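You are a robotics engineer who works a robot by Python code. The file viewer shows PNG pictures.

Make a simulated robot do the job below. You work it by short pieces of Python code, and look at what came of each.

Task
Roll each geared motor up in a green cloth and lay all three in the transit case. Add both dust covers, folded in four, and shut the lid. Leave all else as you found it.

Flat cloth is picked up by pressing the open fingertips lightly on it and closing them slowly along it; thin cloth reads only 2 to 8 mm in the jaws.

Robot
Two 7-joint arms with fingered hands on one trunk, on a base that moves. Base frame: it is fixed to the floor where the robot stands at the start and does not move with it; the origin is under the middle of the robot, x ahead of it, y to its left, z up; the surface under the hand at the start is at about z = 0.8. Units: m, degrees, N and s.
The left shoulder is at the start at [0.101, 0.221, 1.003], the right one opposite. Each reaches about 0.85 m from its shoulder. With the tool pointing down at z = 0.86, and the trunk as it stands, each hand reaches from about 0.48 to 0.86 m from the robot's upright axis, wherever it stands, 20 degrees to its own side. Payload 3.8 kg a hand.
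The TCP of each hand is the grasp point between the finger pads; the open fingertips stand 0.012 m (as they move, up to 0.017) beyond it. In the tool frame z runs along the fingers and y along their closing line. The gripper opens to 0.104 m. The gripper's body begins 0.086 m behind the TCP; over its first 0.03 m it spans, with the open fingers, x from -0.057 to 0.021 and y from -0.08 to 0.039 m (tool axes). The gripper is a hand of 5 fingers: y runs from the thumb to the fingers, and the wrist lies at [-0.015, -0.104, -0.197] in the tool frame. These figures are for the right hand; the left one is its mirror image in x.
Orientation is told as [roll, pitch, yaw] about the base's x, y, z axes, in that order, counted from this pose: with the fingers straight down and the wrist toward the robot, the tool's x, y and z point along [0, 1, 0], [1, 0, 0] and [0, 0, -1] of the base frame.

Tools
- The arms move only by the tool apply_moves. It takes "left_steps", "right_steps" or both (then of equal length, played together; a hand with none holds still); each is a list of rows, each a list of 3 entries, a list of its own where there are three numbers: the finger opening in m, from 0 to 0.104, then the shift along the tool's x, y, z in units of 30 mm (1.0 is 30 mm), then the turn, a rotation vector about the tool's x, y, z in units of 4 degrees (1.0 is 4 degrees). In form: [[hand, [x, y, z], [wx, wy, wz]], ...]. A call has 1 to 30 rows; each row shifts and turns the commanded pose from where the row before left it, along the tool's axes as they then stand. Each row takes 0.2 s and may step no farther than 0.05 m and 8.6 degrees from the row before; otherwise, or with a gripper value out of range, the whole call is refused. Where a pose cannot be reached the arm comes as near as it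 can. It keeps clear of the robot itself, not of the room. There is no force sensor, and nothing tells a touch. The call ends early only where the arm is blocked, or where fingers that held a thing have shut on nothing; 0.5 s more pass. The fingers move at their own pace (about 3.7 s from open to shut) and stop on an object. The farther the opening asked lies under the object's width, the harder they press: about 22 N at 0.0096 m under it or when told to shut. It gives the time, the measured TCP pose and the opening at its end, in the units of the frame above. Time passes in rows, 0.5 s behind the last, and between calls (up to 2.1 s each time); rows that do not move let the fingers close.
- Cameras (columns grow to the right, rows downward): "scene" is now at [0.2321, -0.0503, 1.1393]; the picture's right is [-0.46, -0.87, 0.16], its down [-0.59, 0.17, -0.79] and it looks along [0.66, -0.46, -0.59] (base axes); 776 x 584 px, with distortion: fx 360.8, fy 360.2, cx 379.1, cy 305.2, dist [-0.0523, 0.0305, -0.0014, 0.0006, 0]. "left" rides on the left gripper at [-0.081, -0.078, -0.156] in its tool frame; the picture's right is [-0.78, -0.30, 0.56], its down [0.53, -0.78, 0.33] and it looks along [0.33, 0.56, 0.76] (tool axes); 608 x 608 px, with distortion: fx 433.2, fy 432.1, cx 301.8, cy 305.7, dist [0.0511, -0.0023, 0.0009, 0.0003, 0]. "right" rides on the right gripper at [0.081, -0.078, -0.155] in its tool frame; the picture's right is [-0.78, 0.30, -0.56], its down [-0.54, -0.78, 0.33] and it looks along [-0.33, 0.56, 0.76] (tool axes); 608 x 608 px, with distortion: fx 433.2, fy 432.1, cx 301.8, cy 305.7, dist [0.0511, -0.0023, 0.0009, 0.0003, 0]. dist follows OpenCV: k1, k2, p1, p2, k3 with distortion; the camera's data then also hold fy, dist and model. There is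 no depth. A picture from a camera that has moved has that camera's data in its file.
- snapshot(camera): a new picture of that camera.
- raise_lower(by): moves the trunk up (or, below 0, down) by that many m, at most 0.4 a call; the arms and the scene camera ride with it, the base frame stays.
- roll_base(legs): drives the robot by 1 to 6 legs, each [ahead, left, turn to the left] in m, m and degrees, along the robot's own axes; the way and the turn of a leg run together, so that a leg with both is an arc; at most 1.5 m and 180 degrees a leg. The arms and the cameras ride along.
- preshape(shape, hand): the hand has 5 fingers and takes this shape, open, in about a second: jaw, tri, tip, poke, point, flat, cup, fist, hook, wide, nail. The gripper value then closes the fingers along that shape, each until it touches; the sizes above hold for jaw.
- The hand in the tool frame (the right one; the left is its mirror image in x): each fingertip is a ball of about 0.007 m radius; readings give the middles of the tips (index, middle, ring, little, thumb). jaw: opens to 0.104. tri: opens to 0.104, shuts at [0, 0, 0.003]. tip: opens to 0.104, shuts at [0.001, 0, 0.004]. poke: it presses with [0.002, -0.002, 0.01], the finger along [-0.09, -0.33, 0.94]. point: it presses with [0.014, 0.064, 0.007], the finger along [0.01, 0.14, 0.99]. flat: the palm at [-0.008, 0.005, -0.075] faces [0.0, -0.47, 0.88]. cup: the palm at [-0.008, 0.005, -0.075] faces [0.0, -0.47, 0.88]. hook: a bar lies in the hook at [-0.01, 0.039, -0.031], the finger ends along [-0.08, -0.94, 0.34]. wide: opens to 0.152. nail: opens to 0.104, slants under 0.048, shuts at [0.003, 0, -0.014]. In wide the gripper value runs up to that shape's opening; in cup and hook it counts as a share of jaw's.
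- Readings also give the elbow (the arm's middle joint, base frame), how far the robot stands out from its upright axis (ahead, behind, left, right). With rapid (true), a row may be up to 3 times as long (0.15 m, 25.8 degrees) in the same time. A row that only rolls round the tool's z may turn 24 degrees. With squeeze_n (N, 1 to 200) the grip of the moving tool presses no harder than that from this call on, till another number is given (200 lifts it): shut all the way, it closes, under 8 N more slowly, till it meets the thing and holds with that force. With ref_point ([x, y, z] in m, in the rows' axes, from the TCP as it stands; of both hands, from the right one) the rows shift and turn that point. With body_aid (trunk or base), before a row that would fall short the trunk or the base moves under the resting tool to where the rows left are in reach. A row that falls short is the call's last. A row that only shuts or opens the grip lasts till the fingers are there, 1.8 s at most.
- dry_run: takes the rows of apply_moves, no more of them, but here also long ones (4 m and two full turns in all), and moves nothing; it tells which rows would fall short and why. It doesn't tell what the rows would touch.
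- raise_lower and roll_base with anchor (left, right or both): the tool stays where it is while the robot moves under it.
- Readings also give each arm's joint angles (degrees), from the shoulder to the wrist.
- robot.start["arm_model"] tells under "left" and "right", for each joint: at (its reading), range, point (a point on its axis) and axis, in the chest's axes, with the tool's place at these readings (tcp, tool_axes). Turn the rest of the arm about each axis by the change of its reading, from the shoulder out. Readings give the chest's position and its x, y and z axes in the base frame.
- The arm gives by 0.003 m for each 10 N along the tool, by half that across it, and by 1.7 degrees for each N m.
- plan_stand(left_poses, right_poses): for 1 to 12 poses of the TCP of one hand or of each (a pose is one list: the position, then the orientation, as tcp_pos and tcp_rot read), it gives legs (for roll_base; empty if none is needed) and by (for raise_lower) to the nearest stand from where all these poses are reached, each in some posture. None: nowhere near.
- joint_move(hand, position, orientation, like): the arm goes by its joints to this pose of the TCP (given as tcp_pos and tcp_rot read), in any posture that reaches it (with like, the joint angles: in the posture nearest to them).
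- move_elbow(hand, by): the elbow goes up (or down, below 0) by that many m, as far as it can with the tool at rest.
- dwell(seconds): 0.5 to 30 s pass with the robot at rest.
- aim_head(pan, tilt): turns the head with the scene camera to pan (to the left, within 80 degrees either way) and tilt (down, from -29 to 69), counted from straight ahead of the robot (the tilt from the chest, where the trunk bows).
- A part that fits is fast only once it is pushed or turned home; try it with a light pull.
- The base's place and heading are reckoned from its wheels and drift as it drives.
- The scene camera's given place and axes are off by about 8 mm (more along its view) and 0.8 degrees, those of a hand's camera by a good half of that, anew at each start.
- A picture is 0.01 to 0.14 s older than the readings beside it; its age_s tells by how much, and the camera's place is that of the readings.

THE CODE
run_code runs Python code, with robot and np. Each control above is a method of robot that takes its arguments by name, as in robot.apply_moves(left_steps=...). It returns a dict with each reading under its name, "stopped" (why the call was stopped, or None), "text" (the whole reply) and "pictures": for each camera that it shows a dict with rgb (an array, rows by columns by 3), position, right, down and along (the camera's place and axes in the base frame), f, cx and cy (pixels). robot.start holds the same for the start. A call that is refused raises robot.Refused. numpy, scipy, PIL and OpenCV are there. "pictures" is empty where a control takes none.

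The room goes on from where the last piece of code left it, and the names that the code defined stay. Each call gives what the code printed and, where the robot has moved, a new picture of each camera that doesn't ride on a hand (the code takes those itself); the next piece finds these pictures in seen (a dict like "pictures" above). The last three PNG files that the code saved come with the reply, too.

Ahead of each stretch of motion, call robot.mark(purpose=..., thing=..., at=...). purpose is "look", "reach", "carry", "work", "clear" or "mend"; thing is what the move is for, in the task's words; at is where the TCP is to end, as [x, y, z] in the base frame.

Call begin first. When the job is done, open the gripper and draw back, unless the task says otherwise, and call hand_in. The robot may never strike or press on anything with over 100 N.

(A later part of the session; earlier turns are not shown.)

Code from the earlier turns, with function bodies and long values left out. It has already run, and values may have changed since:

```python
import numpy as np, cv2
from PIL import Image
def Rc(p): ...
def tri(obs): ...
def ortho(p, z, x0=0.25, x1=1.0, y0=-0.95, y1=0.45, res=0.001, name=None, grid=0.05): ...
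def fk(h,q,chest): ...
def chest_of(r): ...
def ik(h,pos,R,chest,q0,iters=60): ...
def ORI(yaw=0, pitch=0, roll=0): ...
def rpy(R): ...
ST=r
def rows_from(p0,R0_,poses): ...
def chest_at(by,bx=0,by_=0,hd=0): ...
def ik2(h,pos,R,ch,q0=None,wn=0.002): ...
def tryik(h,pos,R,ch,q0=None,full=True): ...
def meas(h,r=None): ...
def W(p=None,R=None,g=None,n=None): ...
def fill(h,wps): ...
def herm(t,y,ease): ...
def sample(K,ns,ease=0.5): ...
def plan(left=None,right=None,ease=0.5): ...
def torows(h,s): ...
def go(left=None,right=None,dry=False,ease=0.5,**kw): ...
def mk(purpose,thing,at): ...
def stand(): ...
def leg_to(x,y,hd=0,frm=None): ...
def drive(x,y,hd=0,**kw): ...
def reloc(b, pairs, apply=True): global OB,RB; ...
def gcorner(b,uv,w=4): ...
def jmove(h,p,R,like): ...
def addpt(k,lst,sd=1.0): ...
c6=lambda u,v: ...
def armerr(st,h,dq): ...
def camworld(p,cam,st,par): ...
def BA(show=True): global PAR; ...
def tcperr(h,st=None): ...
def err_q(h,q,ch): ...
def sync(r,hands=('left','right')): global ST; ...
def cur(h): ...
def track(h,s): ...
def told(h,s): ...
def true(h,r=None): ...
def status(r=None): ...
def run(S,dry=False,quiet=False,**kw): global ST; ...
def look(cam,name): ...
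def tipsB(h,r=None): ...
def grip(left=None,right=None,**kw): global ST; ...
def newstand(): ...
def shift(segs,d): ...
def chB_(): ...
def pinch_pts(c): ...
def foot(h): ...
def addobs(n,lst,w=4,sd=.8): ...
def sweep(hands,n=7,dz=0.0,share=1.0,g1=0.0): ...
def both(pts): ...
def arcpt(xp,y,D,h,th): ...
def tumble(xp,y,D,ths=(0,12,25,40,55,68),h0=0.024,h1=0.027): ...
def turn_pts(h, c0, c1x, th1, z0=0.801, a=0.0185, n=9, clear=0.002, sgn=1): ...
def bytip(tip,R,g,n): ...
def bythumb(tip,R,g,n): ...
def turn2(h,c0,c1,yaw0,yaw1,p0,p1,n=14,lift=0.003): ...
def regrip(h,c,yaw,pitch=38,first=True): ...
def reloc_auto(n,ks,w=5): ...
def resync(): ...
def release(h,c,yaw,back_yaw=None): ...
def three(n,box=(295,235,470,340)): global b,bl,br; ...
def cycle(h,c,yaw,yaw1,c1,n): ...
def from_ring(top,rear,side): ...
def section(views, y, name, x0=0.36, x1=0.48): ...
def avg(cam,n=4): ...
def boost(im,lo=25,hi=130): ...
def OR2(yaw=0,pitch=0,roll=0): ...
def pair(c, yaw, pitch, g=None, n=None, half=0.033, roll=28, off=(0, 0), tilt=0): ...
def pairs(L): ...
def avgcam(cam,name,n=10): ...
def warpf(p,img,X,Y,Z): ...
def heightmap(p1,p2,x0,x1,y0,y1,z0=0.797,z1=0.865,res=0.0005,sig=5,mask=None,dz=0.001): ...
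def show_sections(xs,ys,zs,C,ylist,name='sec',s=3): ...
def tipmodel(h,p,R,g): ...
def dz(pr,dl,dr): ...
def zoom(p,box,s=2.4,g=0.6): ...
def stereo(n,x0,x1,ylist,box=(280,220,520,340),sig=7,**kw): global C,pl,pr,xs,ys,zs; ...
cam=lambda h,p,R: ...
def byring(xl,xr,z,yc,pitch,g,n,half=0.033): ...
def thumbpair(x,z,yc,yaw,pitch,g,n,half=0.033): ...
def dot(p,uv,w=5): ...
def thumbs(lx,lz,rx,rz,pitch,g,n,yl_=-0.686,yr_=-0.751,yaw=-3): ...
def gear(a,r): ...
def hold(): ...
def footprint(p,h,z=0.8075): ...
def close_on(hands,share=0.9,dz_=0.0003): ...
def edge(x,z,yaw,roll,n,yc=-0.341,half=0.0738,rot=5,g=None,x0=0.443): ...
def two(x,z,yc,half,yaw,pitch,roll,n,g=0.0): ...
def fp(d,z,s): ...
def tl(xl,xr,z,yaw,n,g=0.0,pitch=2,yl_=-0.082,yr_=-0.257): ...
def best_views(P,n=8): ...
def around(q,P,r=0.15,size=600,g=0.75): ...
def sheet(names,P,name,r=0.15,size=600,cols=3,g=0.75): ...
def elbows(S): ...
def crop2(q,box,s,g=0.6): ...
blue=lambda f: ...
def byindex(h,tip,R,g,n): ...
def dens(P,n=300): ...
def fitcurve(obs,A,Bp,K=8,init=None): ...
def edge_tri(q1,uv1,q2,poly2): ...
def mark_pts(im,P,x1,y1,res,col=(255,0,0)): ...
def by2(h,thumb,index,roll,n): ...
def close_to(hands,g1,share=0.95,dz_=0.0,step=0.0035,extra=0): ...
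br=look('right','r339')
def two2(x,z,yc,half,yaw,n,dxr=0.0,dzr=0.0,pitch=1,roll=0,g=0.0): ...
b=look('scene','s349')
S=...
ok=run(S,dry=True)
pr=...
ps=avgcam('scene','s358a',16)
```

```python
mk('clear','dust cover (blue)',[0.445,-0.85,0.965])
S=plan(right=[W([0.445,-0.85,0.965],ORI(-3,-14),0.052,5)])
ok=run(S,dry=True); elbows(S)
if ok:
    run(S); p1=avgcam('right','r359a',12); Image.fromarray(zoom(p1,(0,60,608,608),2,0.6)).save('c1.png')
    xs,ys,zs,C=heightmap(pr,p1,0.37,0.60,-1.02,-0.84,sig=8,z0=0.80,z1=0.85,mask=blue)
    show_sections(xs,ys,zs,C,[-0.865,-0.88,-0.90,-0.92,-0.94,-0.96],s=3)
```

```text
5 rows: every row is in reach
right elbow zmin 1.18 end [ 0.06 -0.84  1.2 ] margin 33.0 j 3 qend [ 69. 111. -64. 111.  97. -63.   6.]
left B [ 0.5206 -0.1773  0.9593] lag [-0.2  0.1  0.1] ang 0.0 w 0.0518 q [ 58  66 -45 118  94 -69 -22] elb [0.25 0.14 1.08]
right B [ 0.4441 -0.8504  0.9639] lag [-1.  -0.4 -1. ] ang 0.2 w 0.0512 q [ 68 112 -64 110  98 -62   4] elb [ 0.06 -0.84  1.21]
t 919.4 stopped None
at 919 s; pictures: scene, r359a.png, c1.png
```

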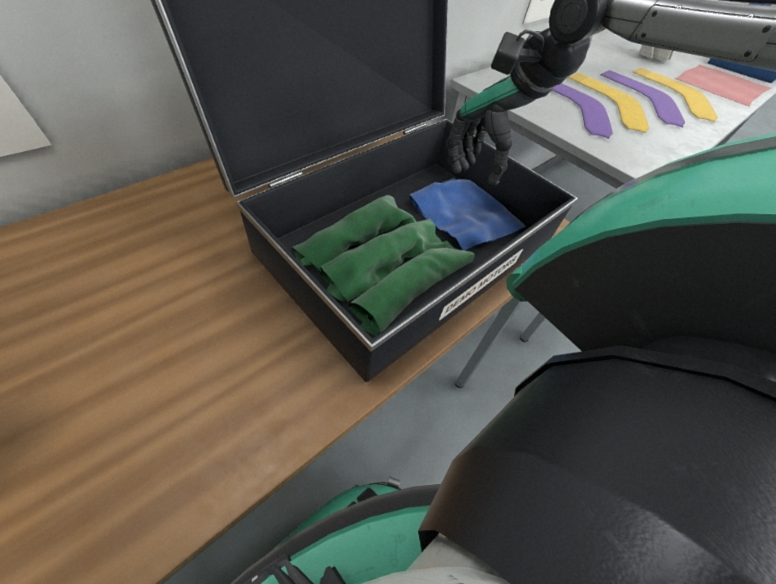

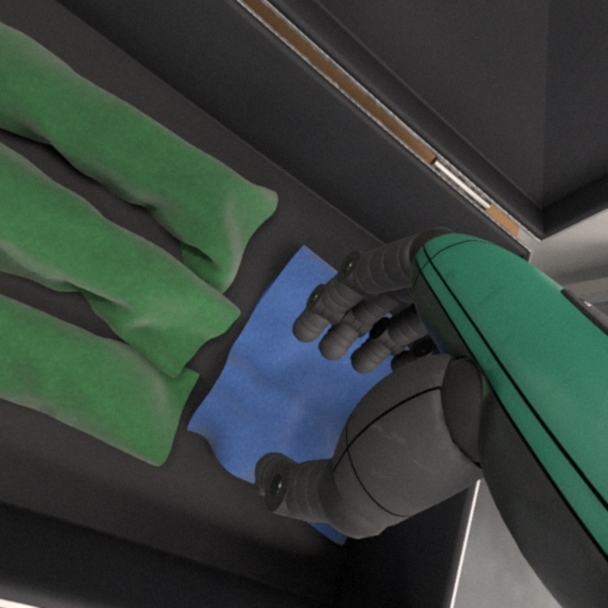

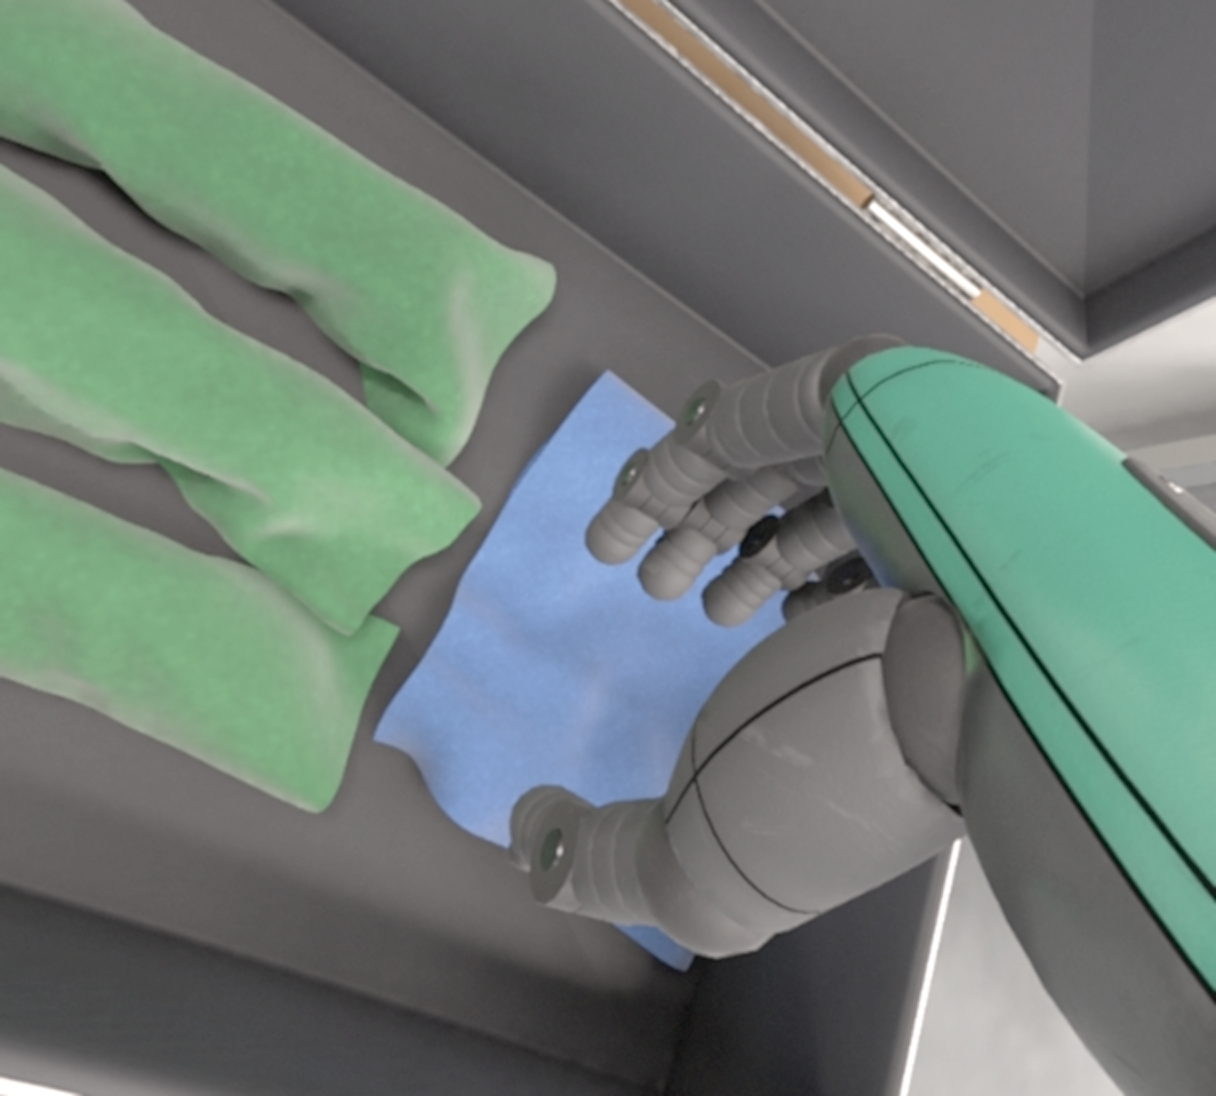

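```python
show_sections(xs,ys,zs,C,[-0.865,-0.88,-0.895,-0.91,-0.925,-0.94],s=2)
Z=zs[C.argmax(0)]; M=C.max(0)
im=cv2.applyColorMap((np.clip((Z-0.805)/0.04,0,1)*255).astype(np.uint8),cv2.COLORMAP_TURBO)[...,::-1].copy(); im[M<0.3]=0
im=cv2.resize(im,None,fx=2,fy=2,interpolation=cv2.INTER_NEAREST)
for x in np.arange(0.38,0.60,0.02):
    r_=int((0.60-x)/0.00025); cv2.putText(im,f'{x:.2f}',(2,r_),0,0.4,(255,255,255),1)
for y in np.arange(-1.0,-0.84,0.02):
    cv2.putText(im,f'{y:.2f}',(int((-0.84-y)/0.00025)-16,12),0,0.4,(255,255,255),1)
Image.fromarray(im).save('c0.png')
print(tri([(pr,(40,485)),(p1,(187,429))]),tri([(pr,(223,284)),(p1,(304,245))]),tri([(ps,(525,227)),(p1,(343,544))]))
```

```text
(array([ 0.4131, -0.851 ,  0.8125]), [array([ 0. , -0.1]), array([0. , 0.1])]) (array([ 0.5799, -0.8674,  0.8284]), [array([ 0.1, -0.2]), array([-0. ,  0.2])]) (array([ 0.3829, -1.0051,  0.8149]), [array([ 0.6, -0.1]), array([-0.8, -1.6])])
at 919 s; pictures: sec.png, c0.png
```

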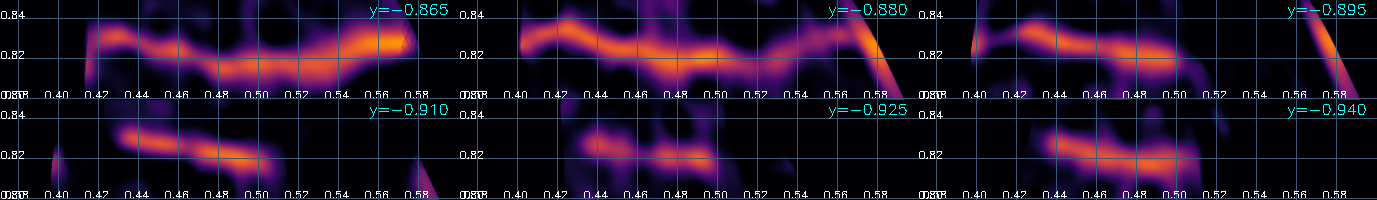

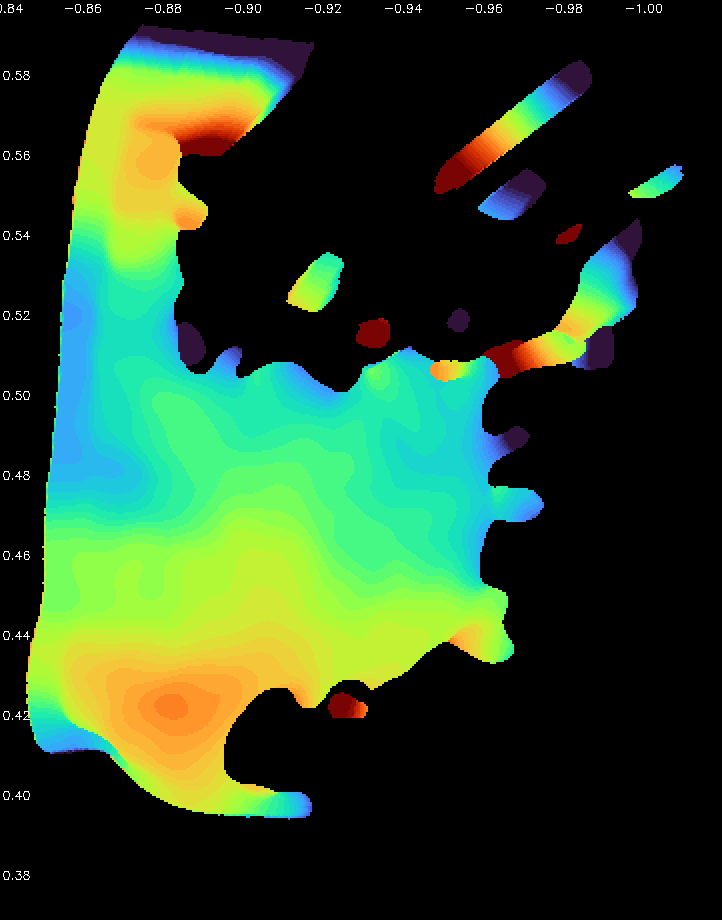

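```python
mk('mend','dust cover (blue)',[0.563,-0.932,0.824])
w1=by2('right',[0.532,-0.932,0.875],[0.596,-0.926,0.868],0,6); w2=by2('right',[0.533,-0.932,0.8235],[0.596,-0.926,0.8185],0,4); print(w2['ypg'],w2['p'])
S=plan(right=[W([0.51,-0.91,0.935],ORI(0,-10),0.05,5),w1,w2])
ok=run(S,dry=True); elbows(S)
if ok:
    run(S); three(360); Image.fromarray(crop2(b,(365,100,565,280),4)).save('c0.png'); print(tipsB('right').round(4))
```

```text
[ 0.  -3.6 48.4] [ 0.56512086 -0.932       0.82446764]
15 rows: every row is in reach
right elbow zmin 1.13 end [ 0.18 -0.85  1.13] margin 36.0 j 3 qend [ 60.  85. -70.  73. 103. -40. -19.]
left B [ 0.5208 -0.1773  0.9593] lag [0.  0.  0.1] ang 0.0 w 0.0518 q [ 58  66 -45 118  94 -69 -22] elb [0.25 0.14 1.08]
right B [ 0.5656 -0.9323  0.8239] lag [ 0.4 -0.3 -0.5] ang 0.3 w 0.0495 q [ 58  85 -68  72 105 -40 -21] elb [ 0.17 -0.85  1.13]
t 922.9 stopped None
[[ 0.5976 -0.9263  0.8177]
 [ 0.5974 -0.9428  0.8175]
 [ 0.597  -0.9604  0.8221]
 [ 0.6008 -0.9739  0.8331]
 [ 0.5337 -0.9322  0.823 ]]
at 923 s; pictures: scene, s360.png, c1.png, c0.png
```

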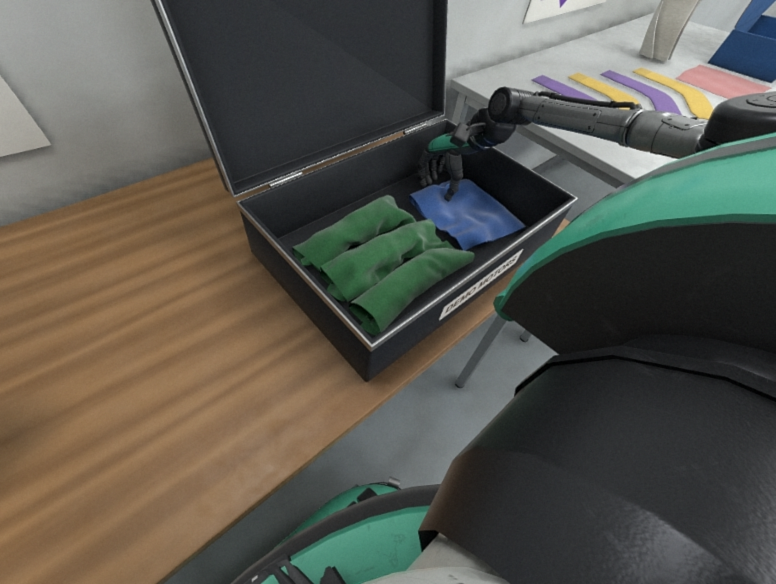

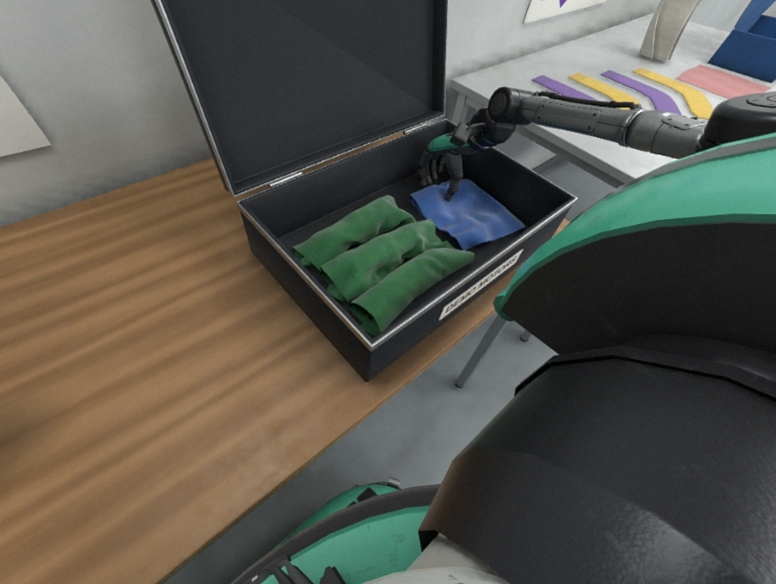

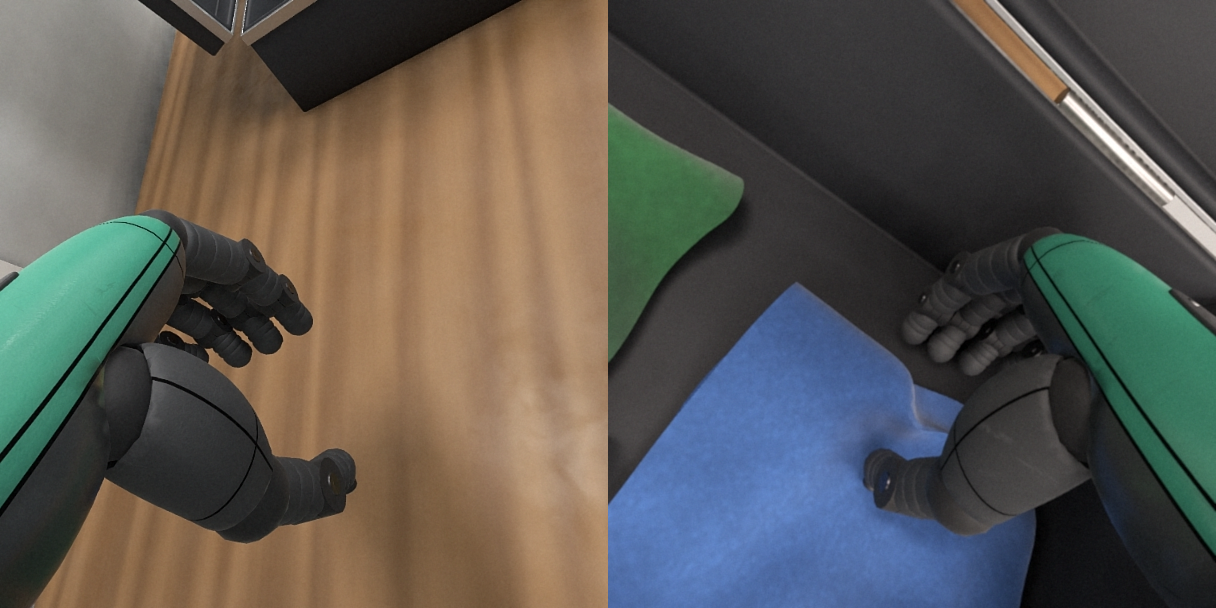

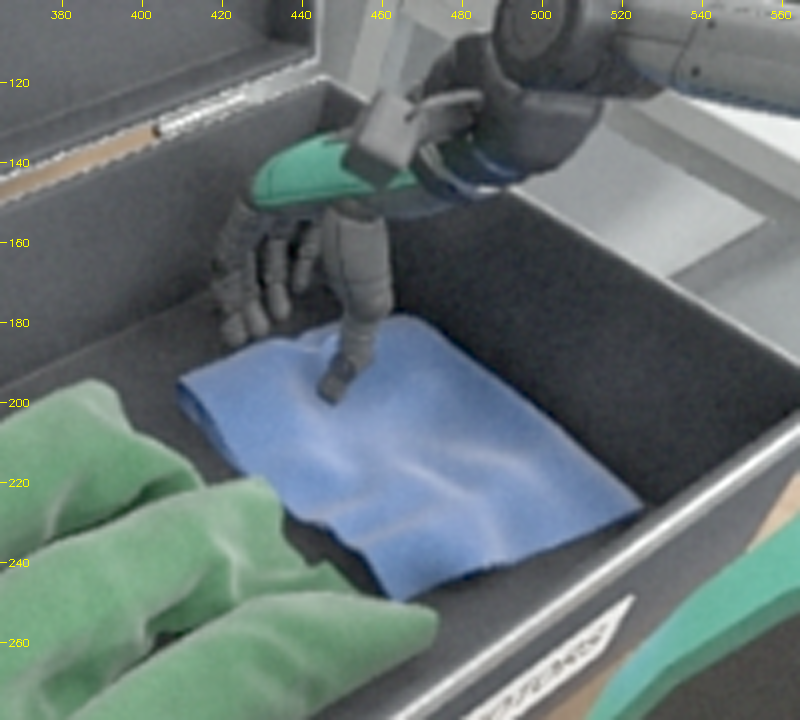

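```python
S=plan(right=[by2('right',[0.533,-0.932,0.8212],[0.590,-0.926,0.8172],0,2),by2('right',[0.533,-0.932,0.8212],[0.559,-0.926,0.8172],0,9)])
p,R,g=S['right'][-1]; print(g,p)
S['right']+=[(p+[-0.002,0,0.001],R,0.008),(p+[-0.003,0,0.002],R,0.003),(p+[-0.003,0,0.002],R,0.0),(p+[-0.003,0,0.002],R,0.0)]
try: run(S)
except RuntimeError as e: print(e)
three(361); Image.fromarray(crop2(b,(365,100,565,280),4)).save('c0.png'); print(np.array(ST['right_fingertips']).round(4))
```

```text
0.011486878856189797 [ 0.54679769 -0.932       0.82263128]
left B [ 0.5207 -0.1768  0.9591] lag [-0.1  0.5 -0.1] ang 0.0 w 0.0518 q [ 58  66 -45 118  94 -69 -22] elb [0.25 0.14 1.08]
right B [ 0.5447 -0.9323  0.8252] lag [ 0.7 -0.3  0.7] ang 0.1 w 0.0069 q [ 57  88 -69  75 104 -42 -20] elb [ 0.16 -0.85  1.14]
t 926.7 stopped None
[[ 0.006   0.0126  0.003 ]
 [-0.011   0.0102  0.0022]
 [-0.0283  0.0073  0.0019]
 [-0.0422  0.0088 -0.0118]
 [ 0.0001 -0.0028  0.0002]]
at 927 s; pictures: scene, s361.png, c1.png, c0.png
```

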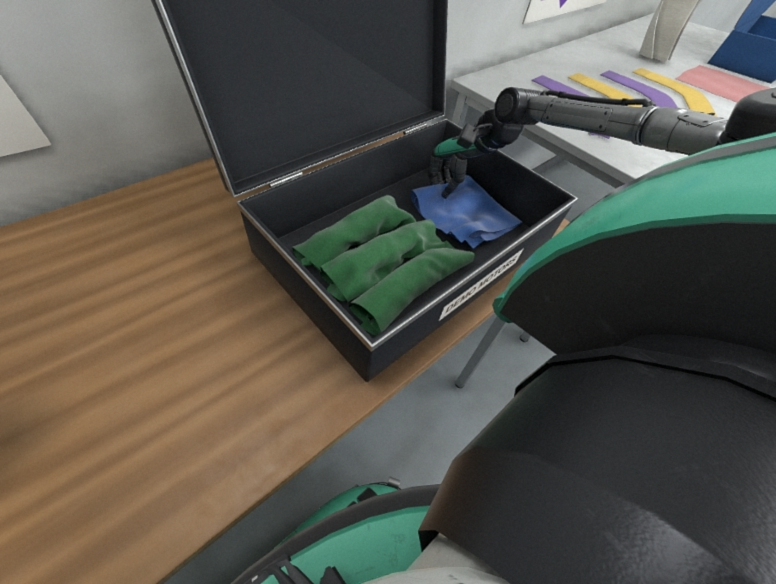

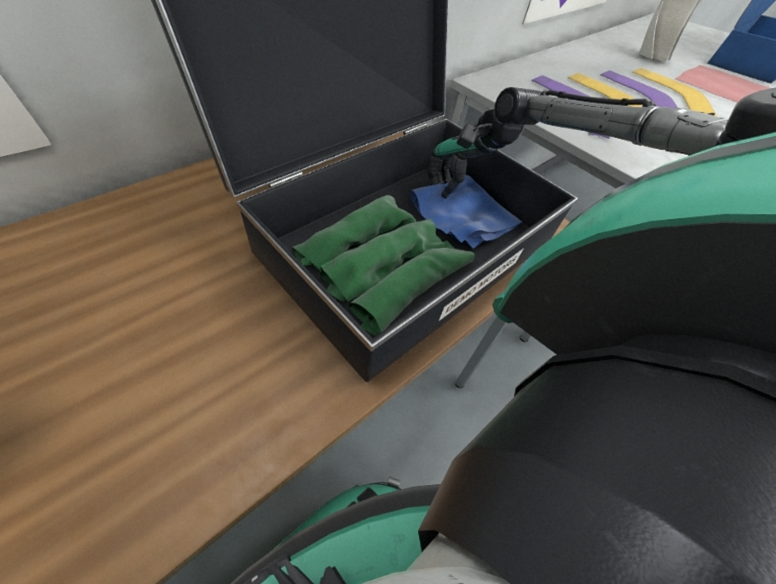

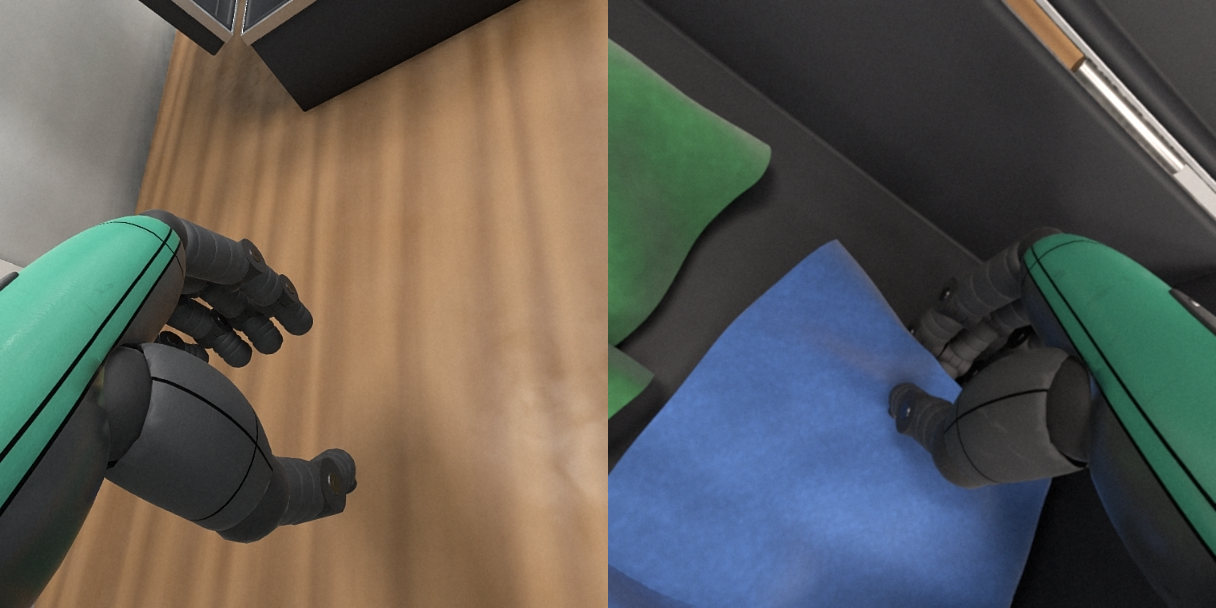

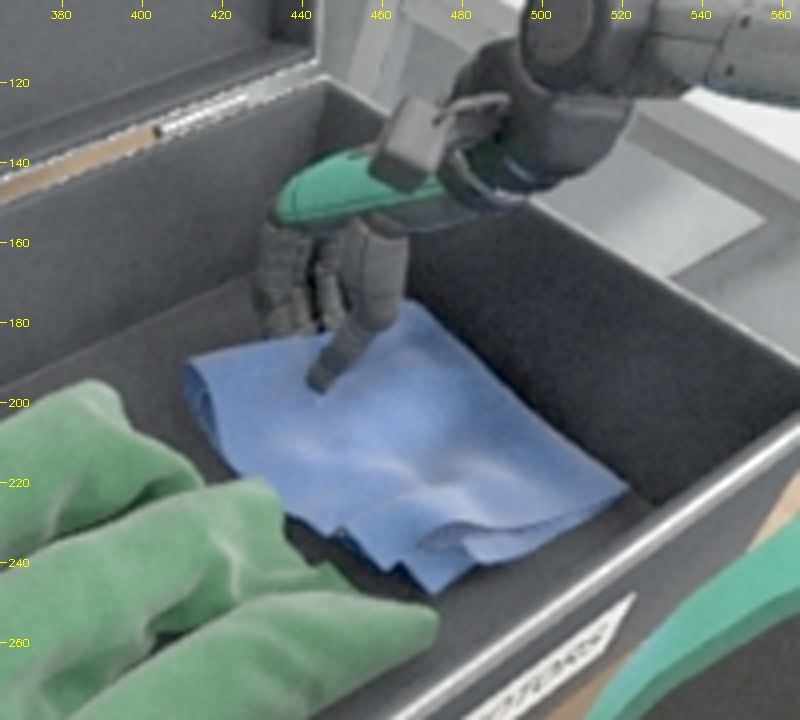

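```python
ps=avgcam('scene','s361a',24); Image.fromarray(crop2(ps,(430,200,530,260),14,0.55)).save('c1.png')
Image.fromarray(ortho(dict(ps,rgb=zoom(ps,(0,0,776,584),1,0.6)),0.815,0.34,0.62,-1.04,-0.82,0.0004,grid=0.02)).save('c0.png')
```

```text
at 927 s; pictures: s361a.png, c1.png, c0.png
```

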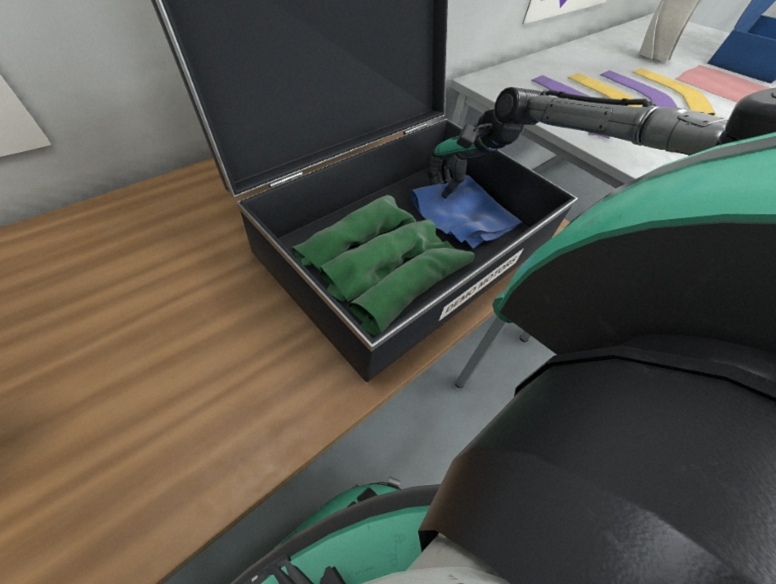

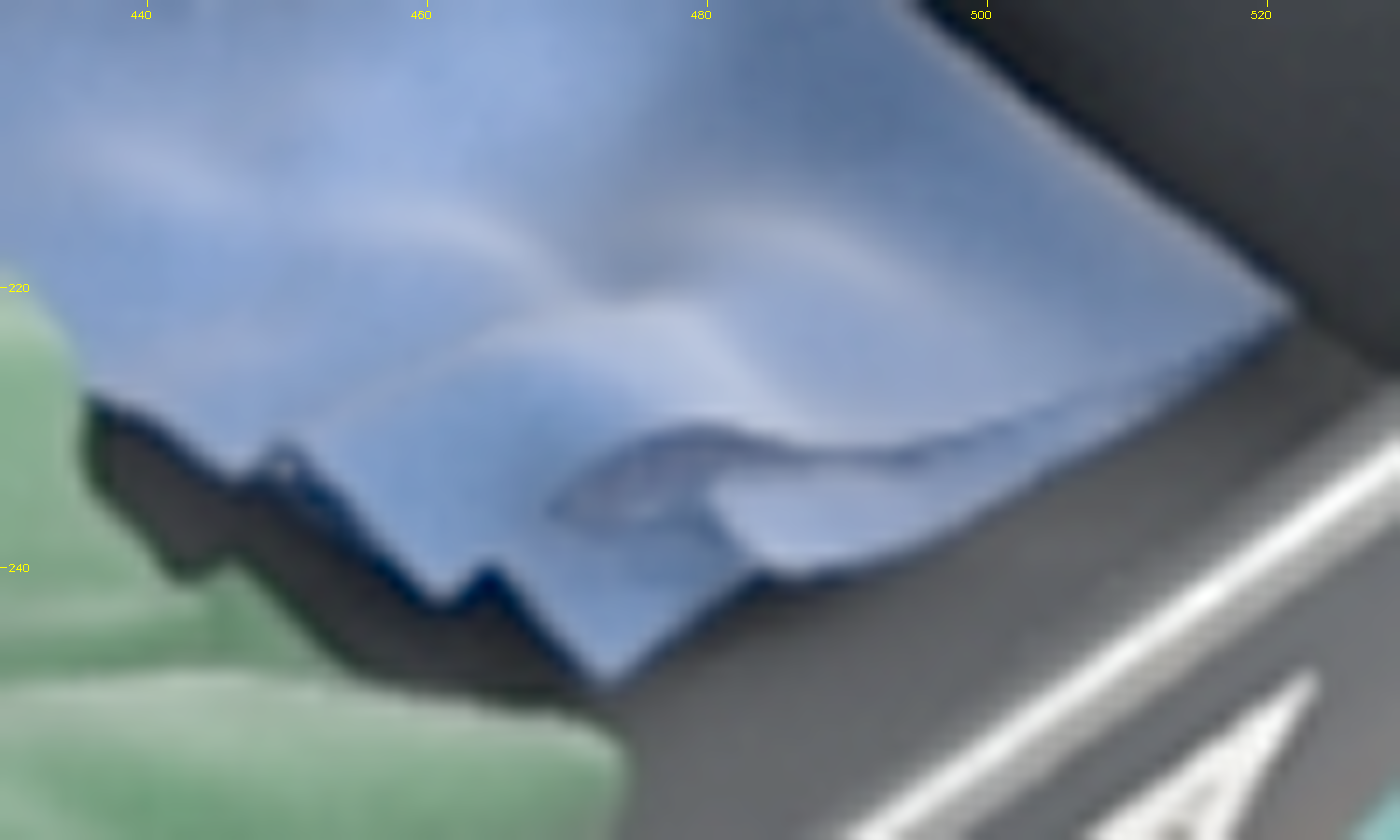

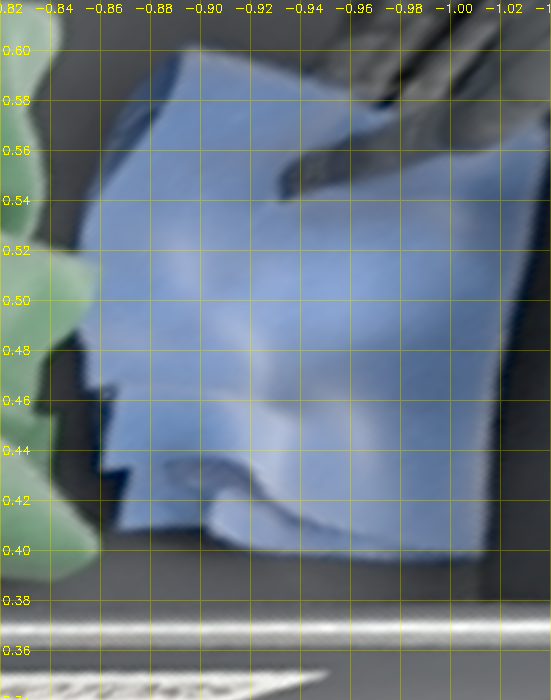

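```python
mk('mend','dust cover (blue)',[0.535,-0.93,0.945])
S=plan(right=[W([0.545,-0.931,0.88],ORI(0,-10),0.0,4),W([0.535,-0.93,0.945],ORI(0,-14),0.0,5)])
ok=run(S,dry=True)
if ok:
    try: run(S)
    except RuntimeError as e: print(e)
    three(362); ps=avgcam('scene','s362a',16); Image.fromarray(crop2(ps,(410,120,550,260),8,0.55)).save('c0.png'); Image.fromarray(zoom(br,(0,150,458,608),2,0.6)).save('c1.png')
```

```text
9 rows: every row is in reach
left B [ 0.5207 -0.1773  0.9593] lag [-0.1 -0.   0.1] ang 0.0 w 0.0518 q [ 58  66 -45 118  94 -69 -22] elb [0.25 0.14 1.08]
right B [ 0.5356 -0.9306  0.9444] lag [ 0.5 -0.5 -0.5] ang 0.4 w 0.0053 q [ 67  88 -58  76  94 -70 -13] elb [ 0.17 -0.85  1.15]
t 929.0 stopped None
at 929 s; pictures: scene, s362a.png, c0.png, c1.png
```

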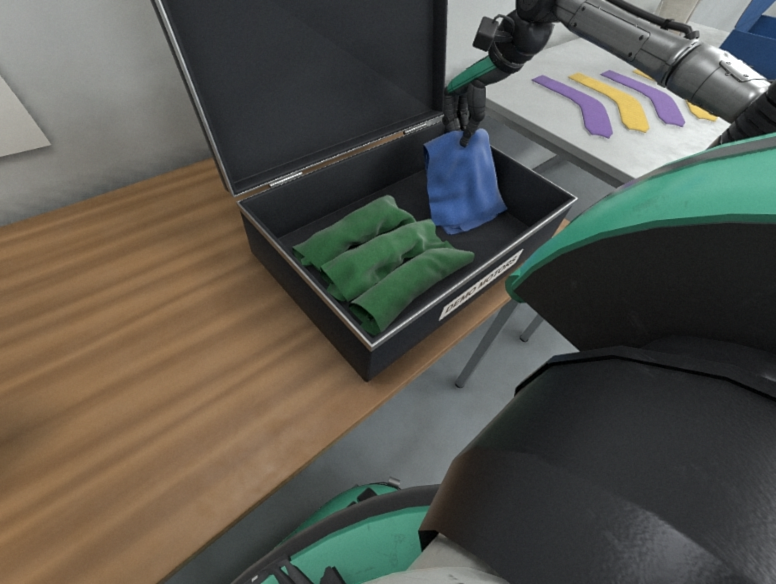

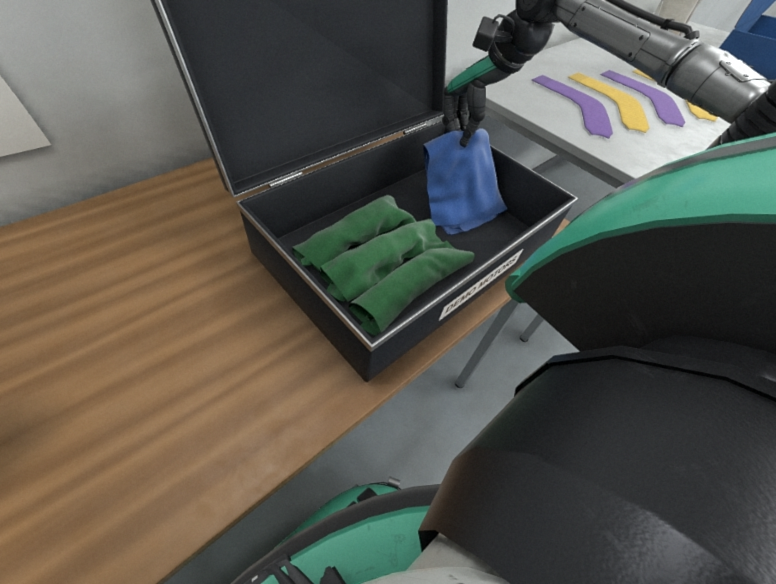

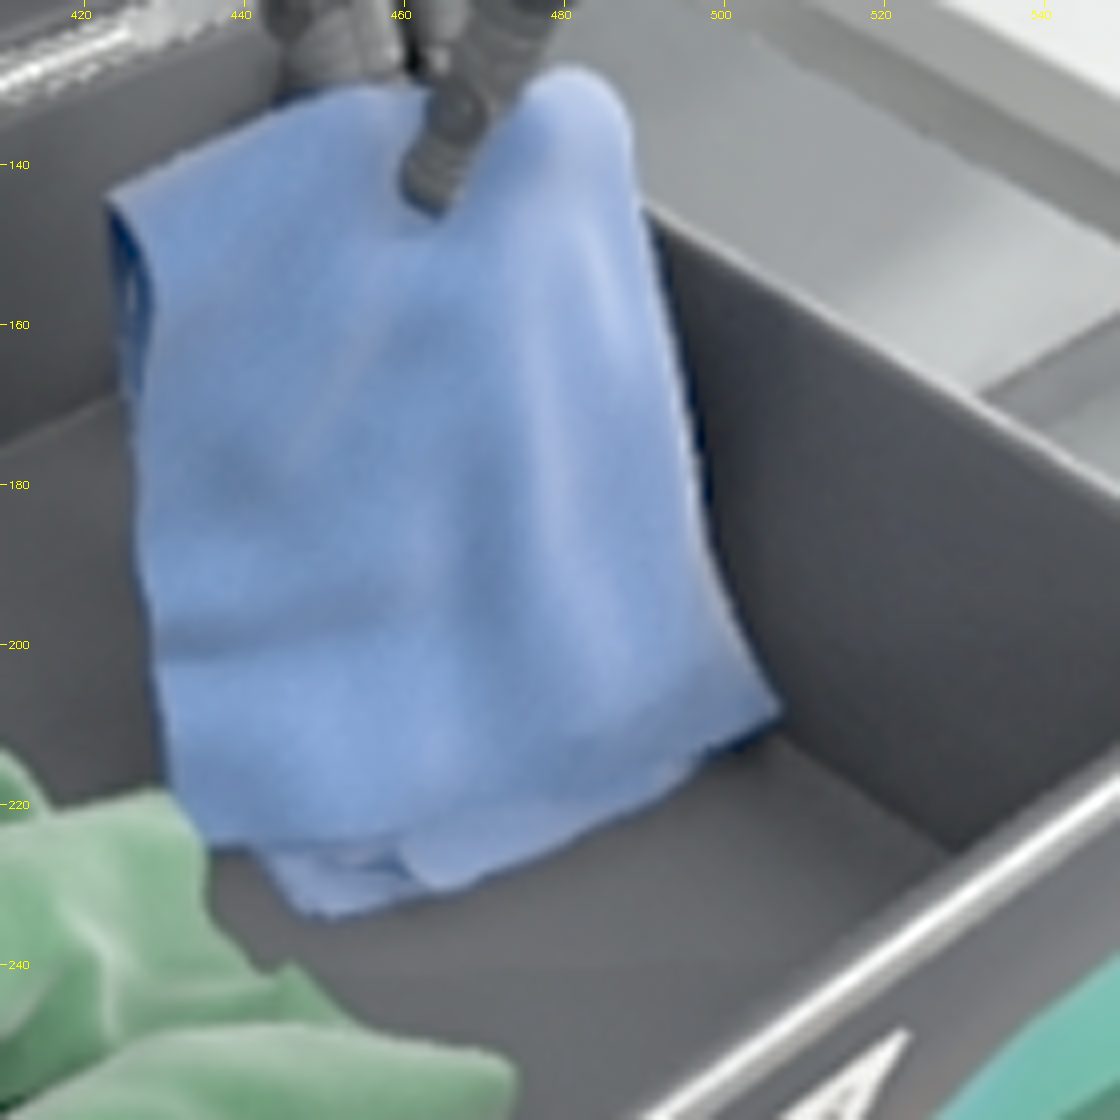

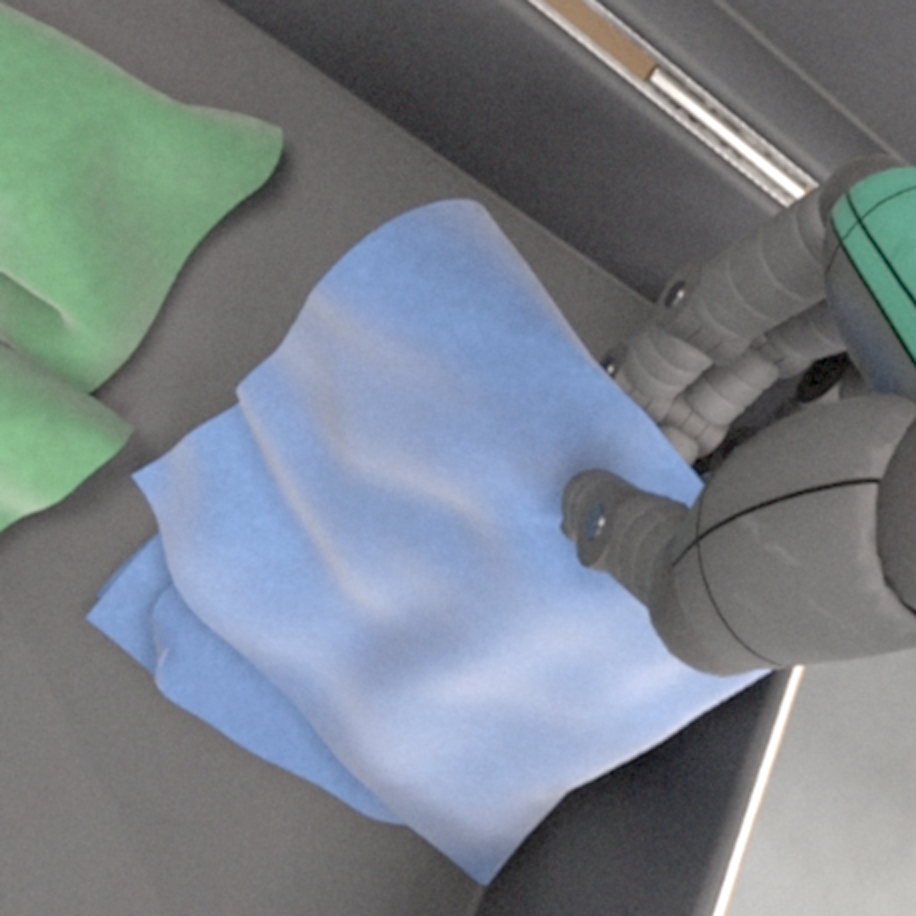

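```python
mk('carry','dust cover (blue)',[0.545,-0.93,0.834])
S=plan(right=[W([0.50,-0.93,0.995],ORI(0,-10),0.0,4),W([0.43,-0.931,1.003],ORI(0,-6),0.0,5),W([0.392,-0.931,0.995],ORI(0,-5),0.0,4),W([0.415,-0.931,0.972],ORI(0,-9),0.0,4),W([0.468,-0.93,0.94],ORI(0,-17),0.0,4),W([0.517,-0.93,0.892],ORI(0,-27),0.0,5),W([0.541,-0.93,0.852],ORI(0,-33),0.0,4),W([0.547,-0.93,0.834],ORI(0,-35),0.0,3)])
ok=run(S,dry=True); elbows(S)
if ok:
    try: run(S)
    except RuntimeError as e: print(e)
    three(363); ps=avgcam('scene','s363a',16); Image.fromarray(crop2(ps,(400,160,540,265),9,0.55)).save('c0.png')
```

```text
33 rows: every row is in reach
right elbow zmin 1.1 end [ 0.28 -0.81  1.1 ] margin 23.0 j 1 qend [ 73.  62. -65.  44.  81. -82. -20.]
left B [ 0.5209 -0.1773  0.9592] lag [0.1 0.  0. ] ang 0.0 w 0.0518 q [ 58  66 -45 118  94 -69 -22] elb [0.25 0.14 1.08]
right B [ 0.5473 -0.9304  0.8334] lag [ 0.2 -0.4 -0.6] ang 0.2 w 0.0046 q [ 73  62 -65  42  81 -82 -21] elb [ 0.28 -0.81  1.1 ]
t 936.9 stopped None
at 937 s; pictures: scene, c1.png, s363a.png, c0.png
```

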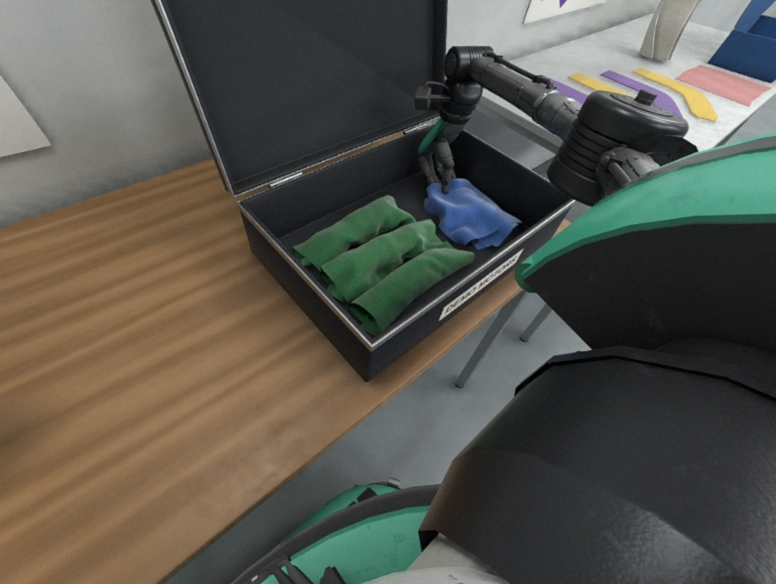

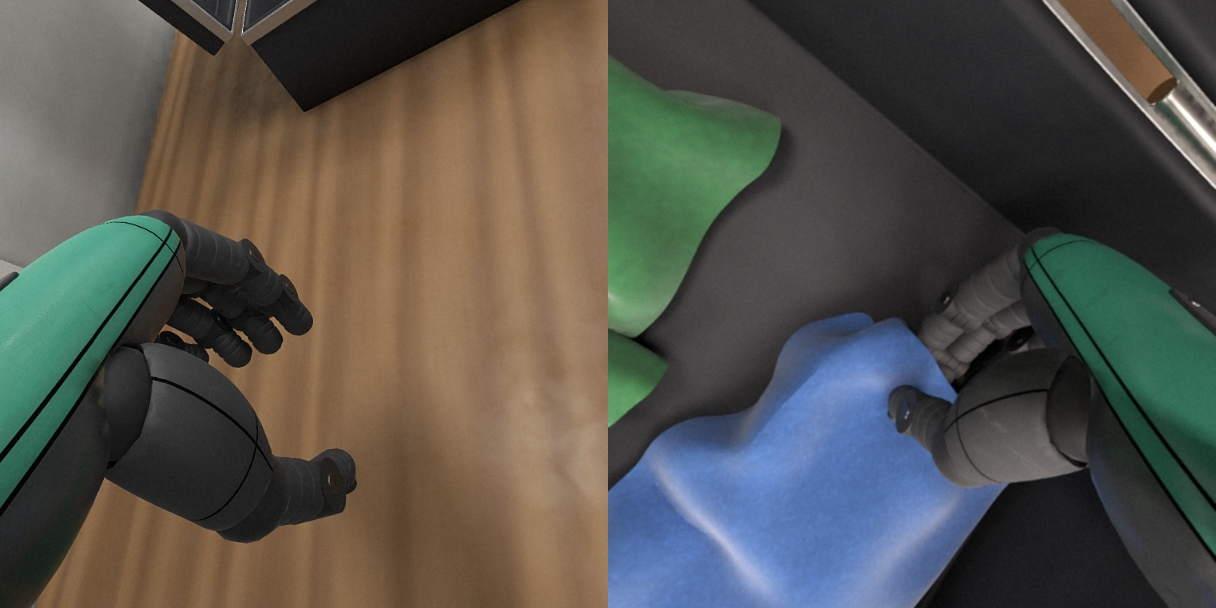

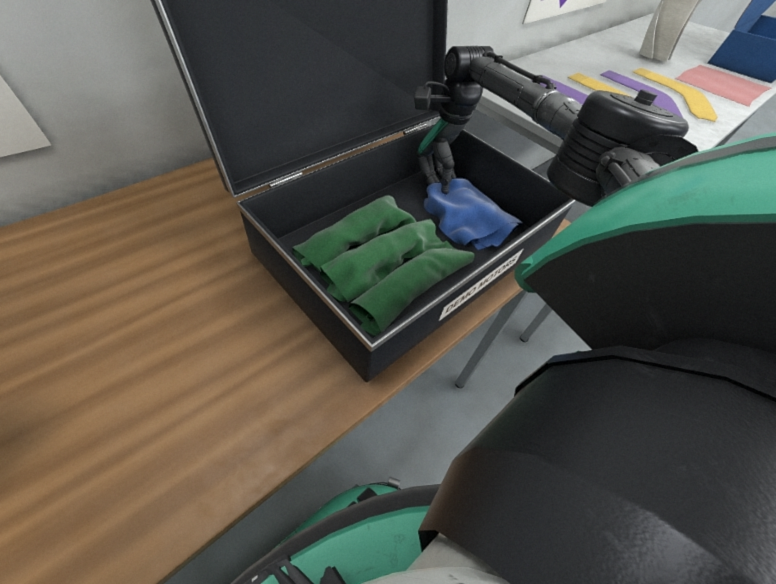

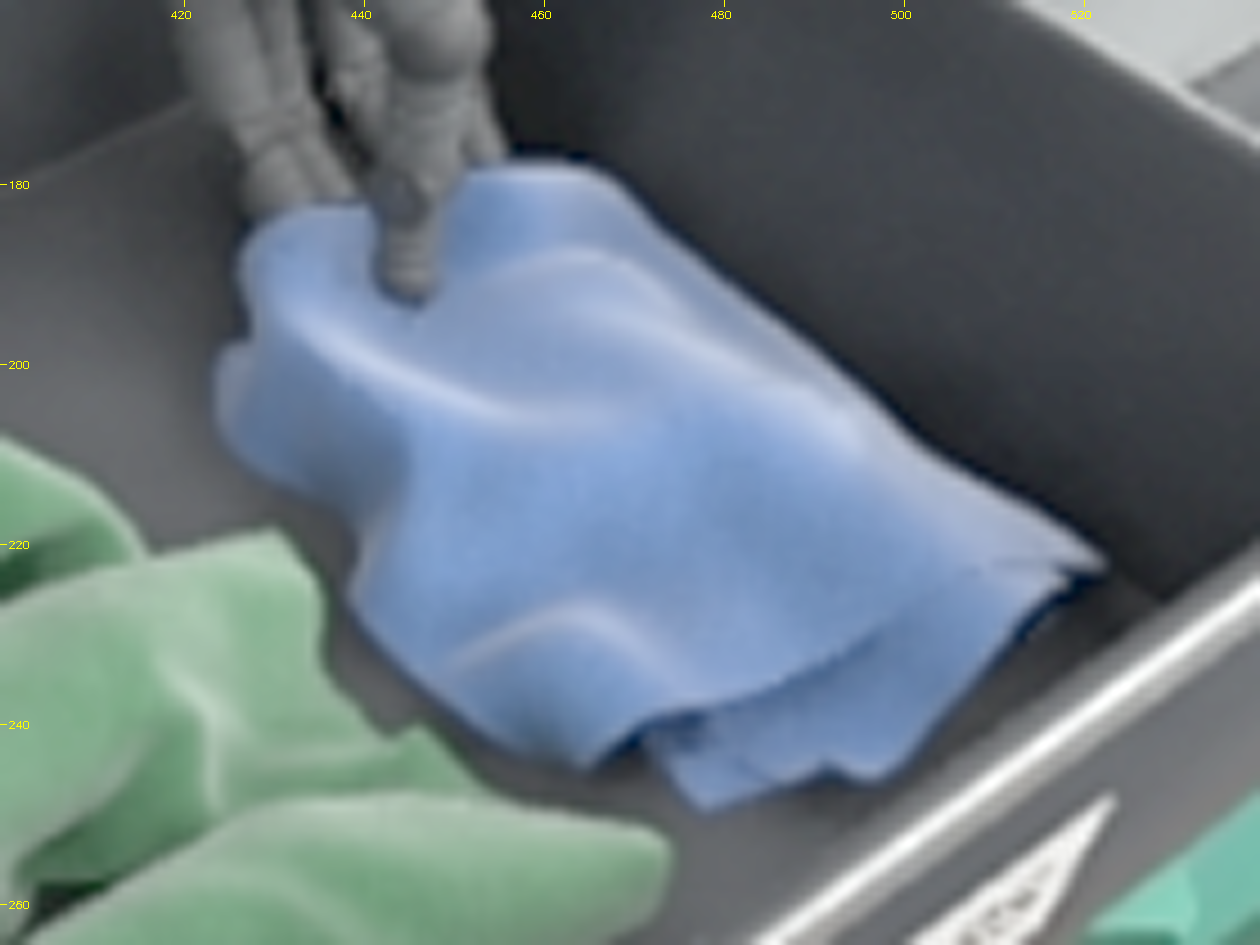

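```python
mk('mend','dust cover (blue)',[0.57,-0.92,1.02])
S=plan(right=[W([0.55,-0.93,0.90],ORI(0,-22),0.0,4),W([0.57,-0.925,1.02],ORI(0,2),0.0,7)])
ok=run(S,dry=True)
if ok:
    try: run(S)
    except RuntimeError as e: print(e)
    three(364); ps=avgcam('scene','s364a',16); Image.fromarray(crop2(ps,(390,70,530,230),7,0.55)).save('c0.png'); Image.fromarray(zoom(br,(0,150,458,608),2,0.6)).save('c1.png')
```

```text
11 rows: every row is in reach
left B [ 0.5206 -0.1773  0.9593] lag [-0.2  0.1  0.1] ang 0.0 w 0.0518 q [ 58  66 -45 118  94 -69 -22] elb [0.25 0.14 1.08]
right B [ 0.5702 -0.925   1.0201] lag [0.2 0.1 0.2] ang 0.4 w 0.004 q [ 69  92 -53  81  98 -61 -13] elb [ 0.15 -0.85  1.16]
t 939.5 stopped None
at 943 s; pictures: scene, s364a.png, c0.png, c1.png
```

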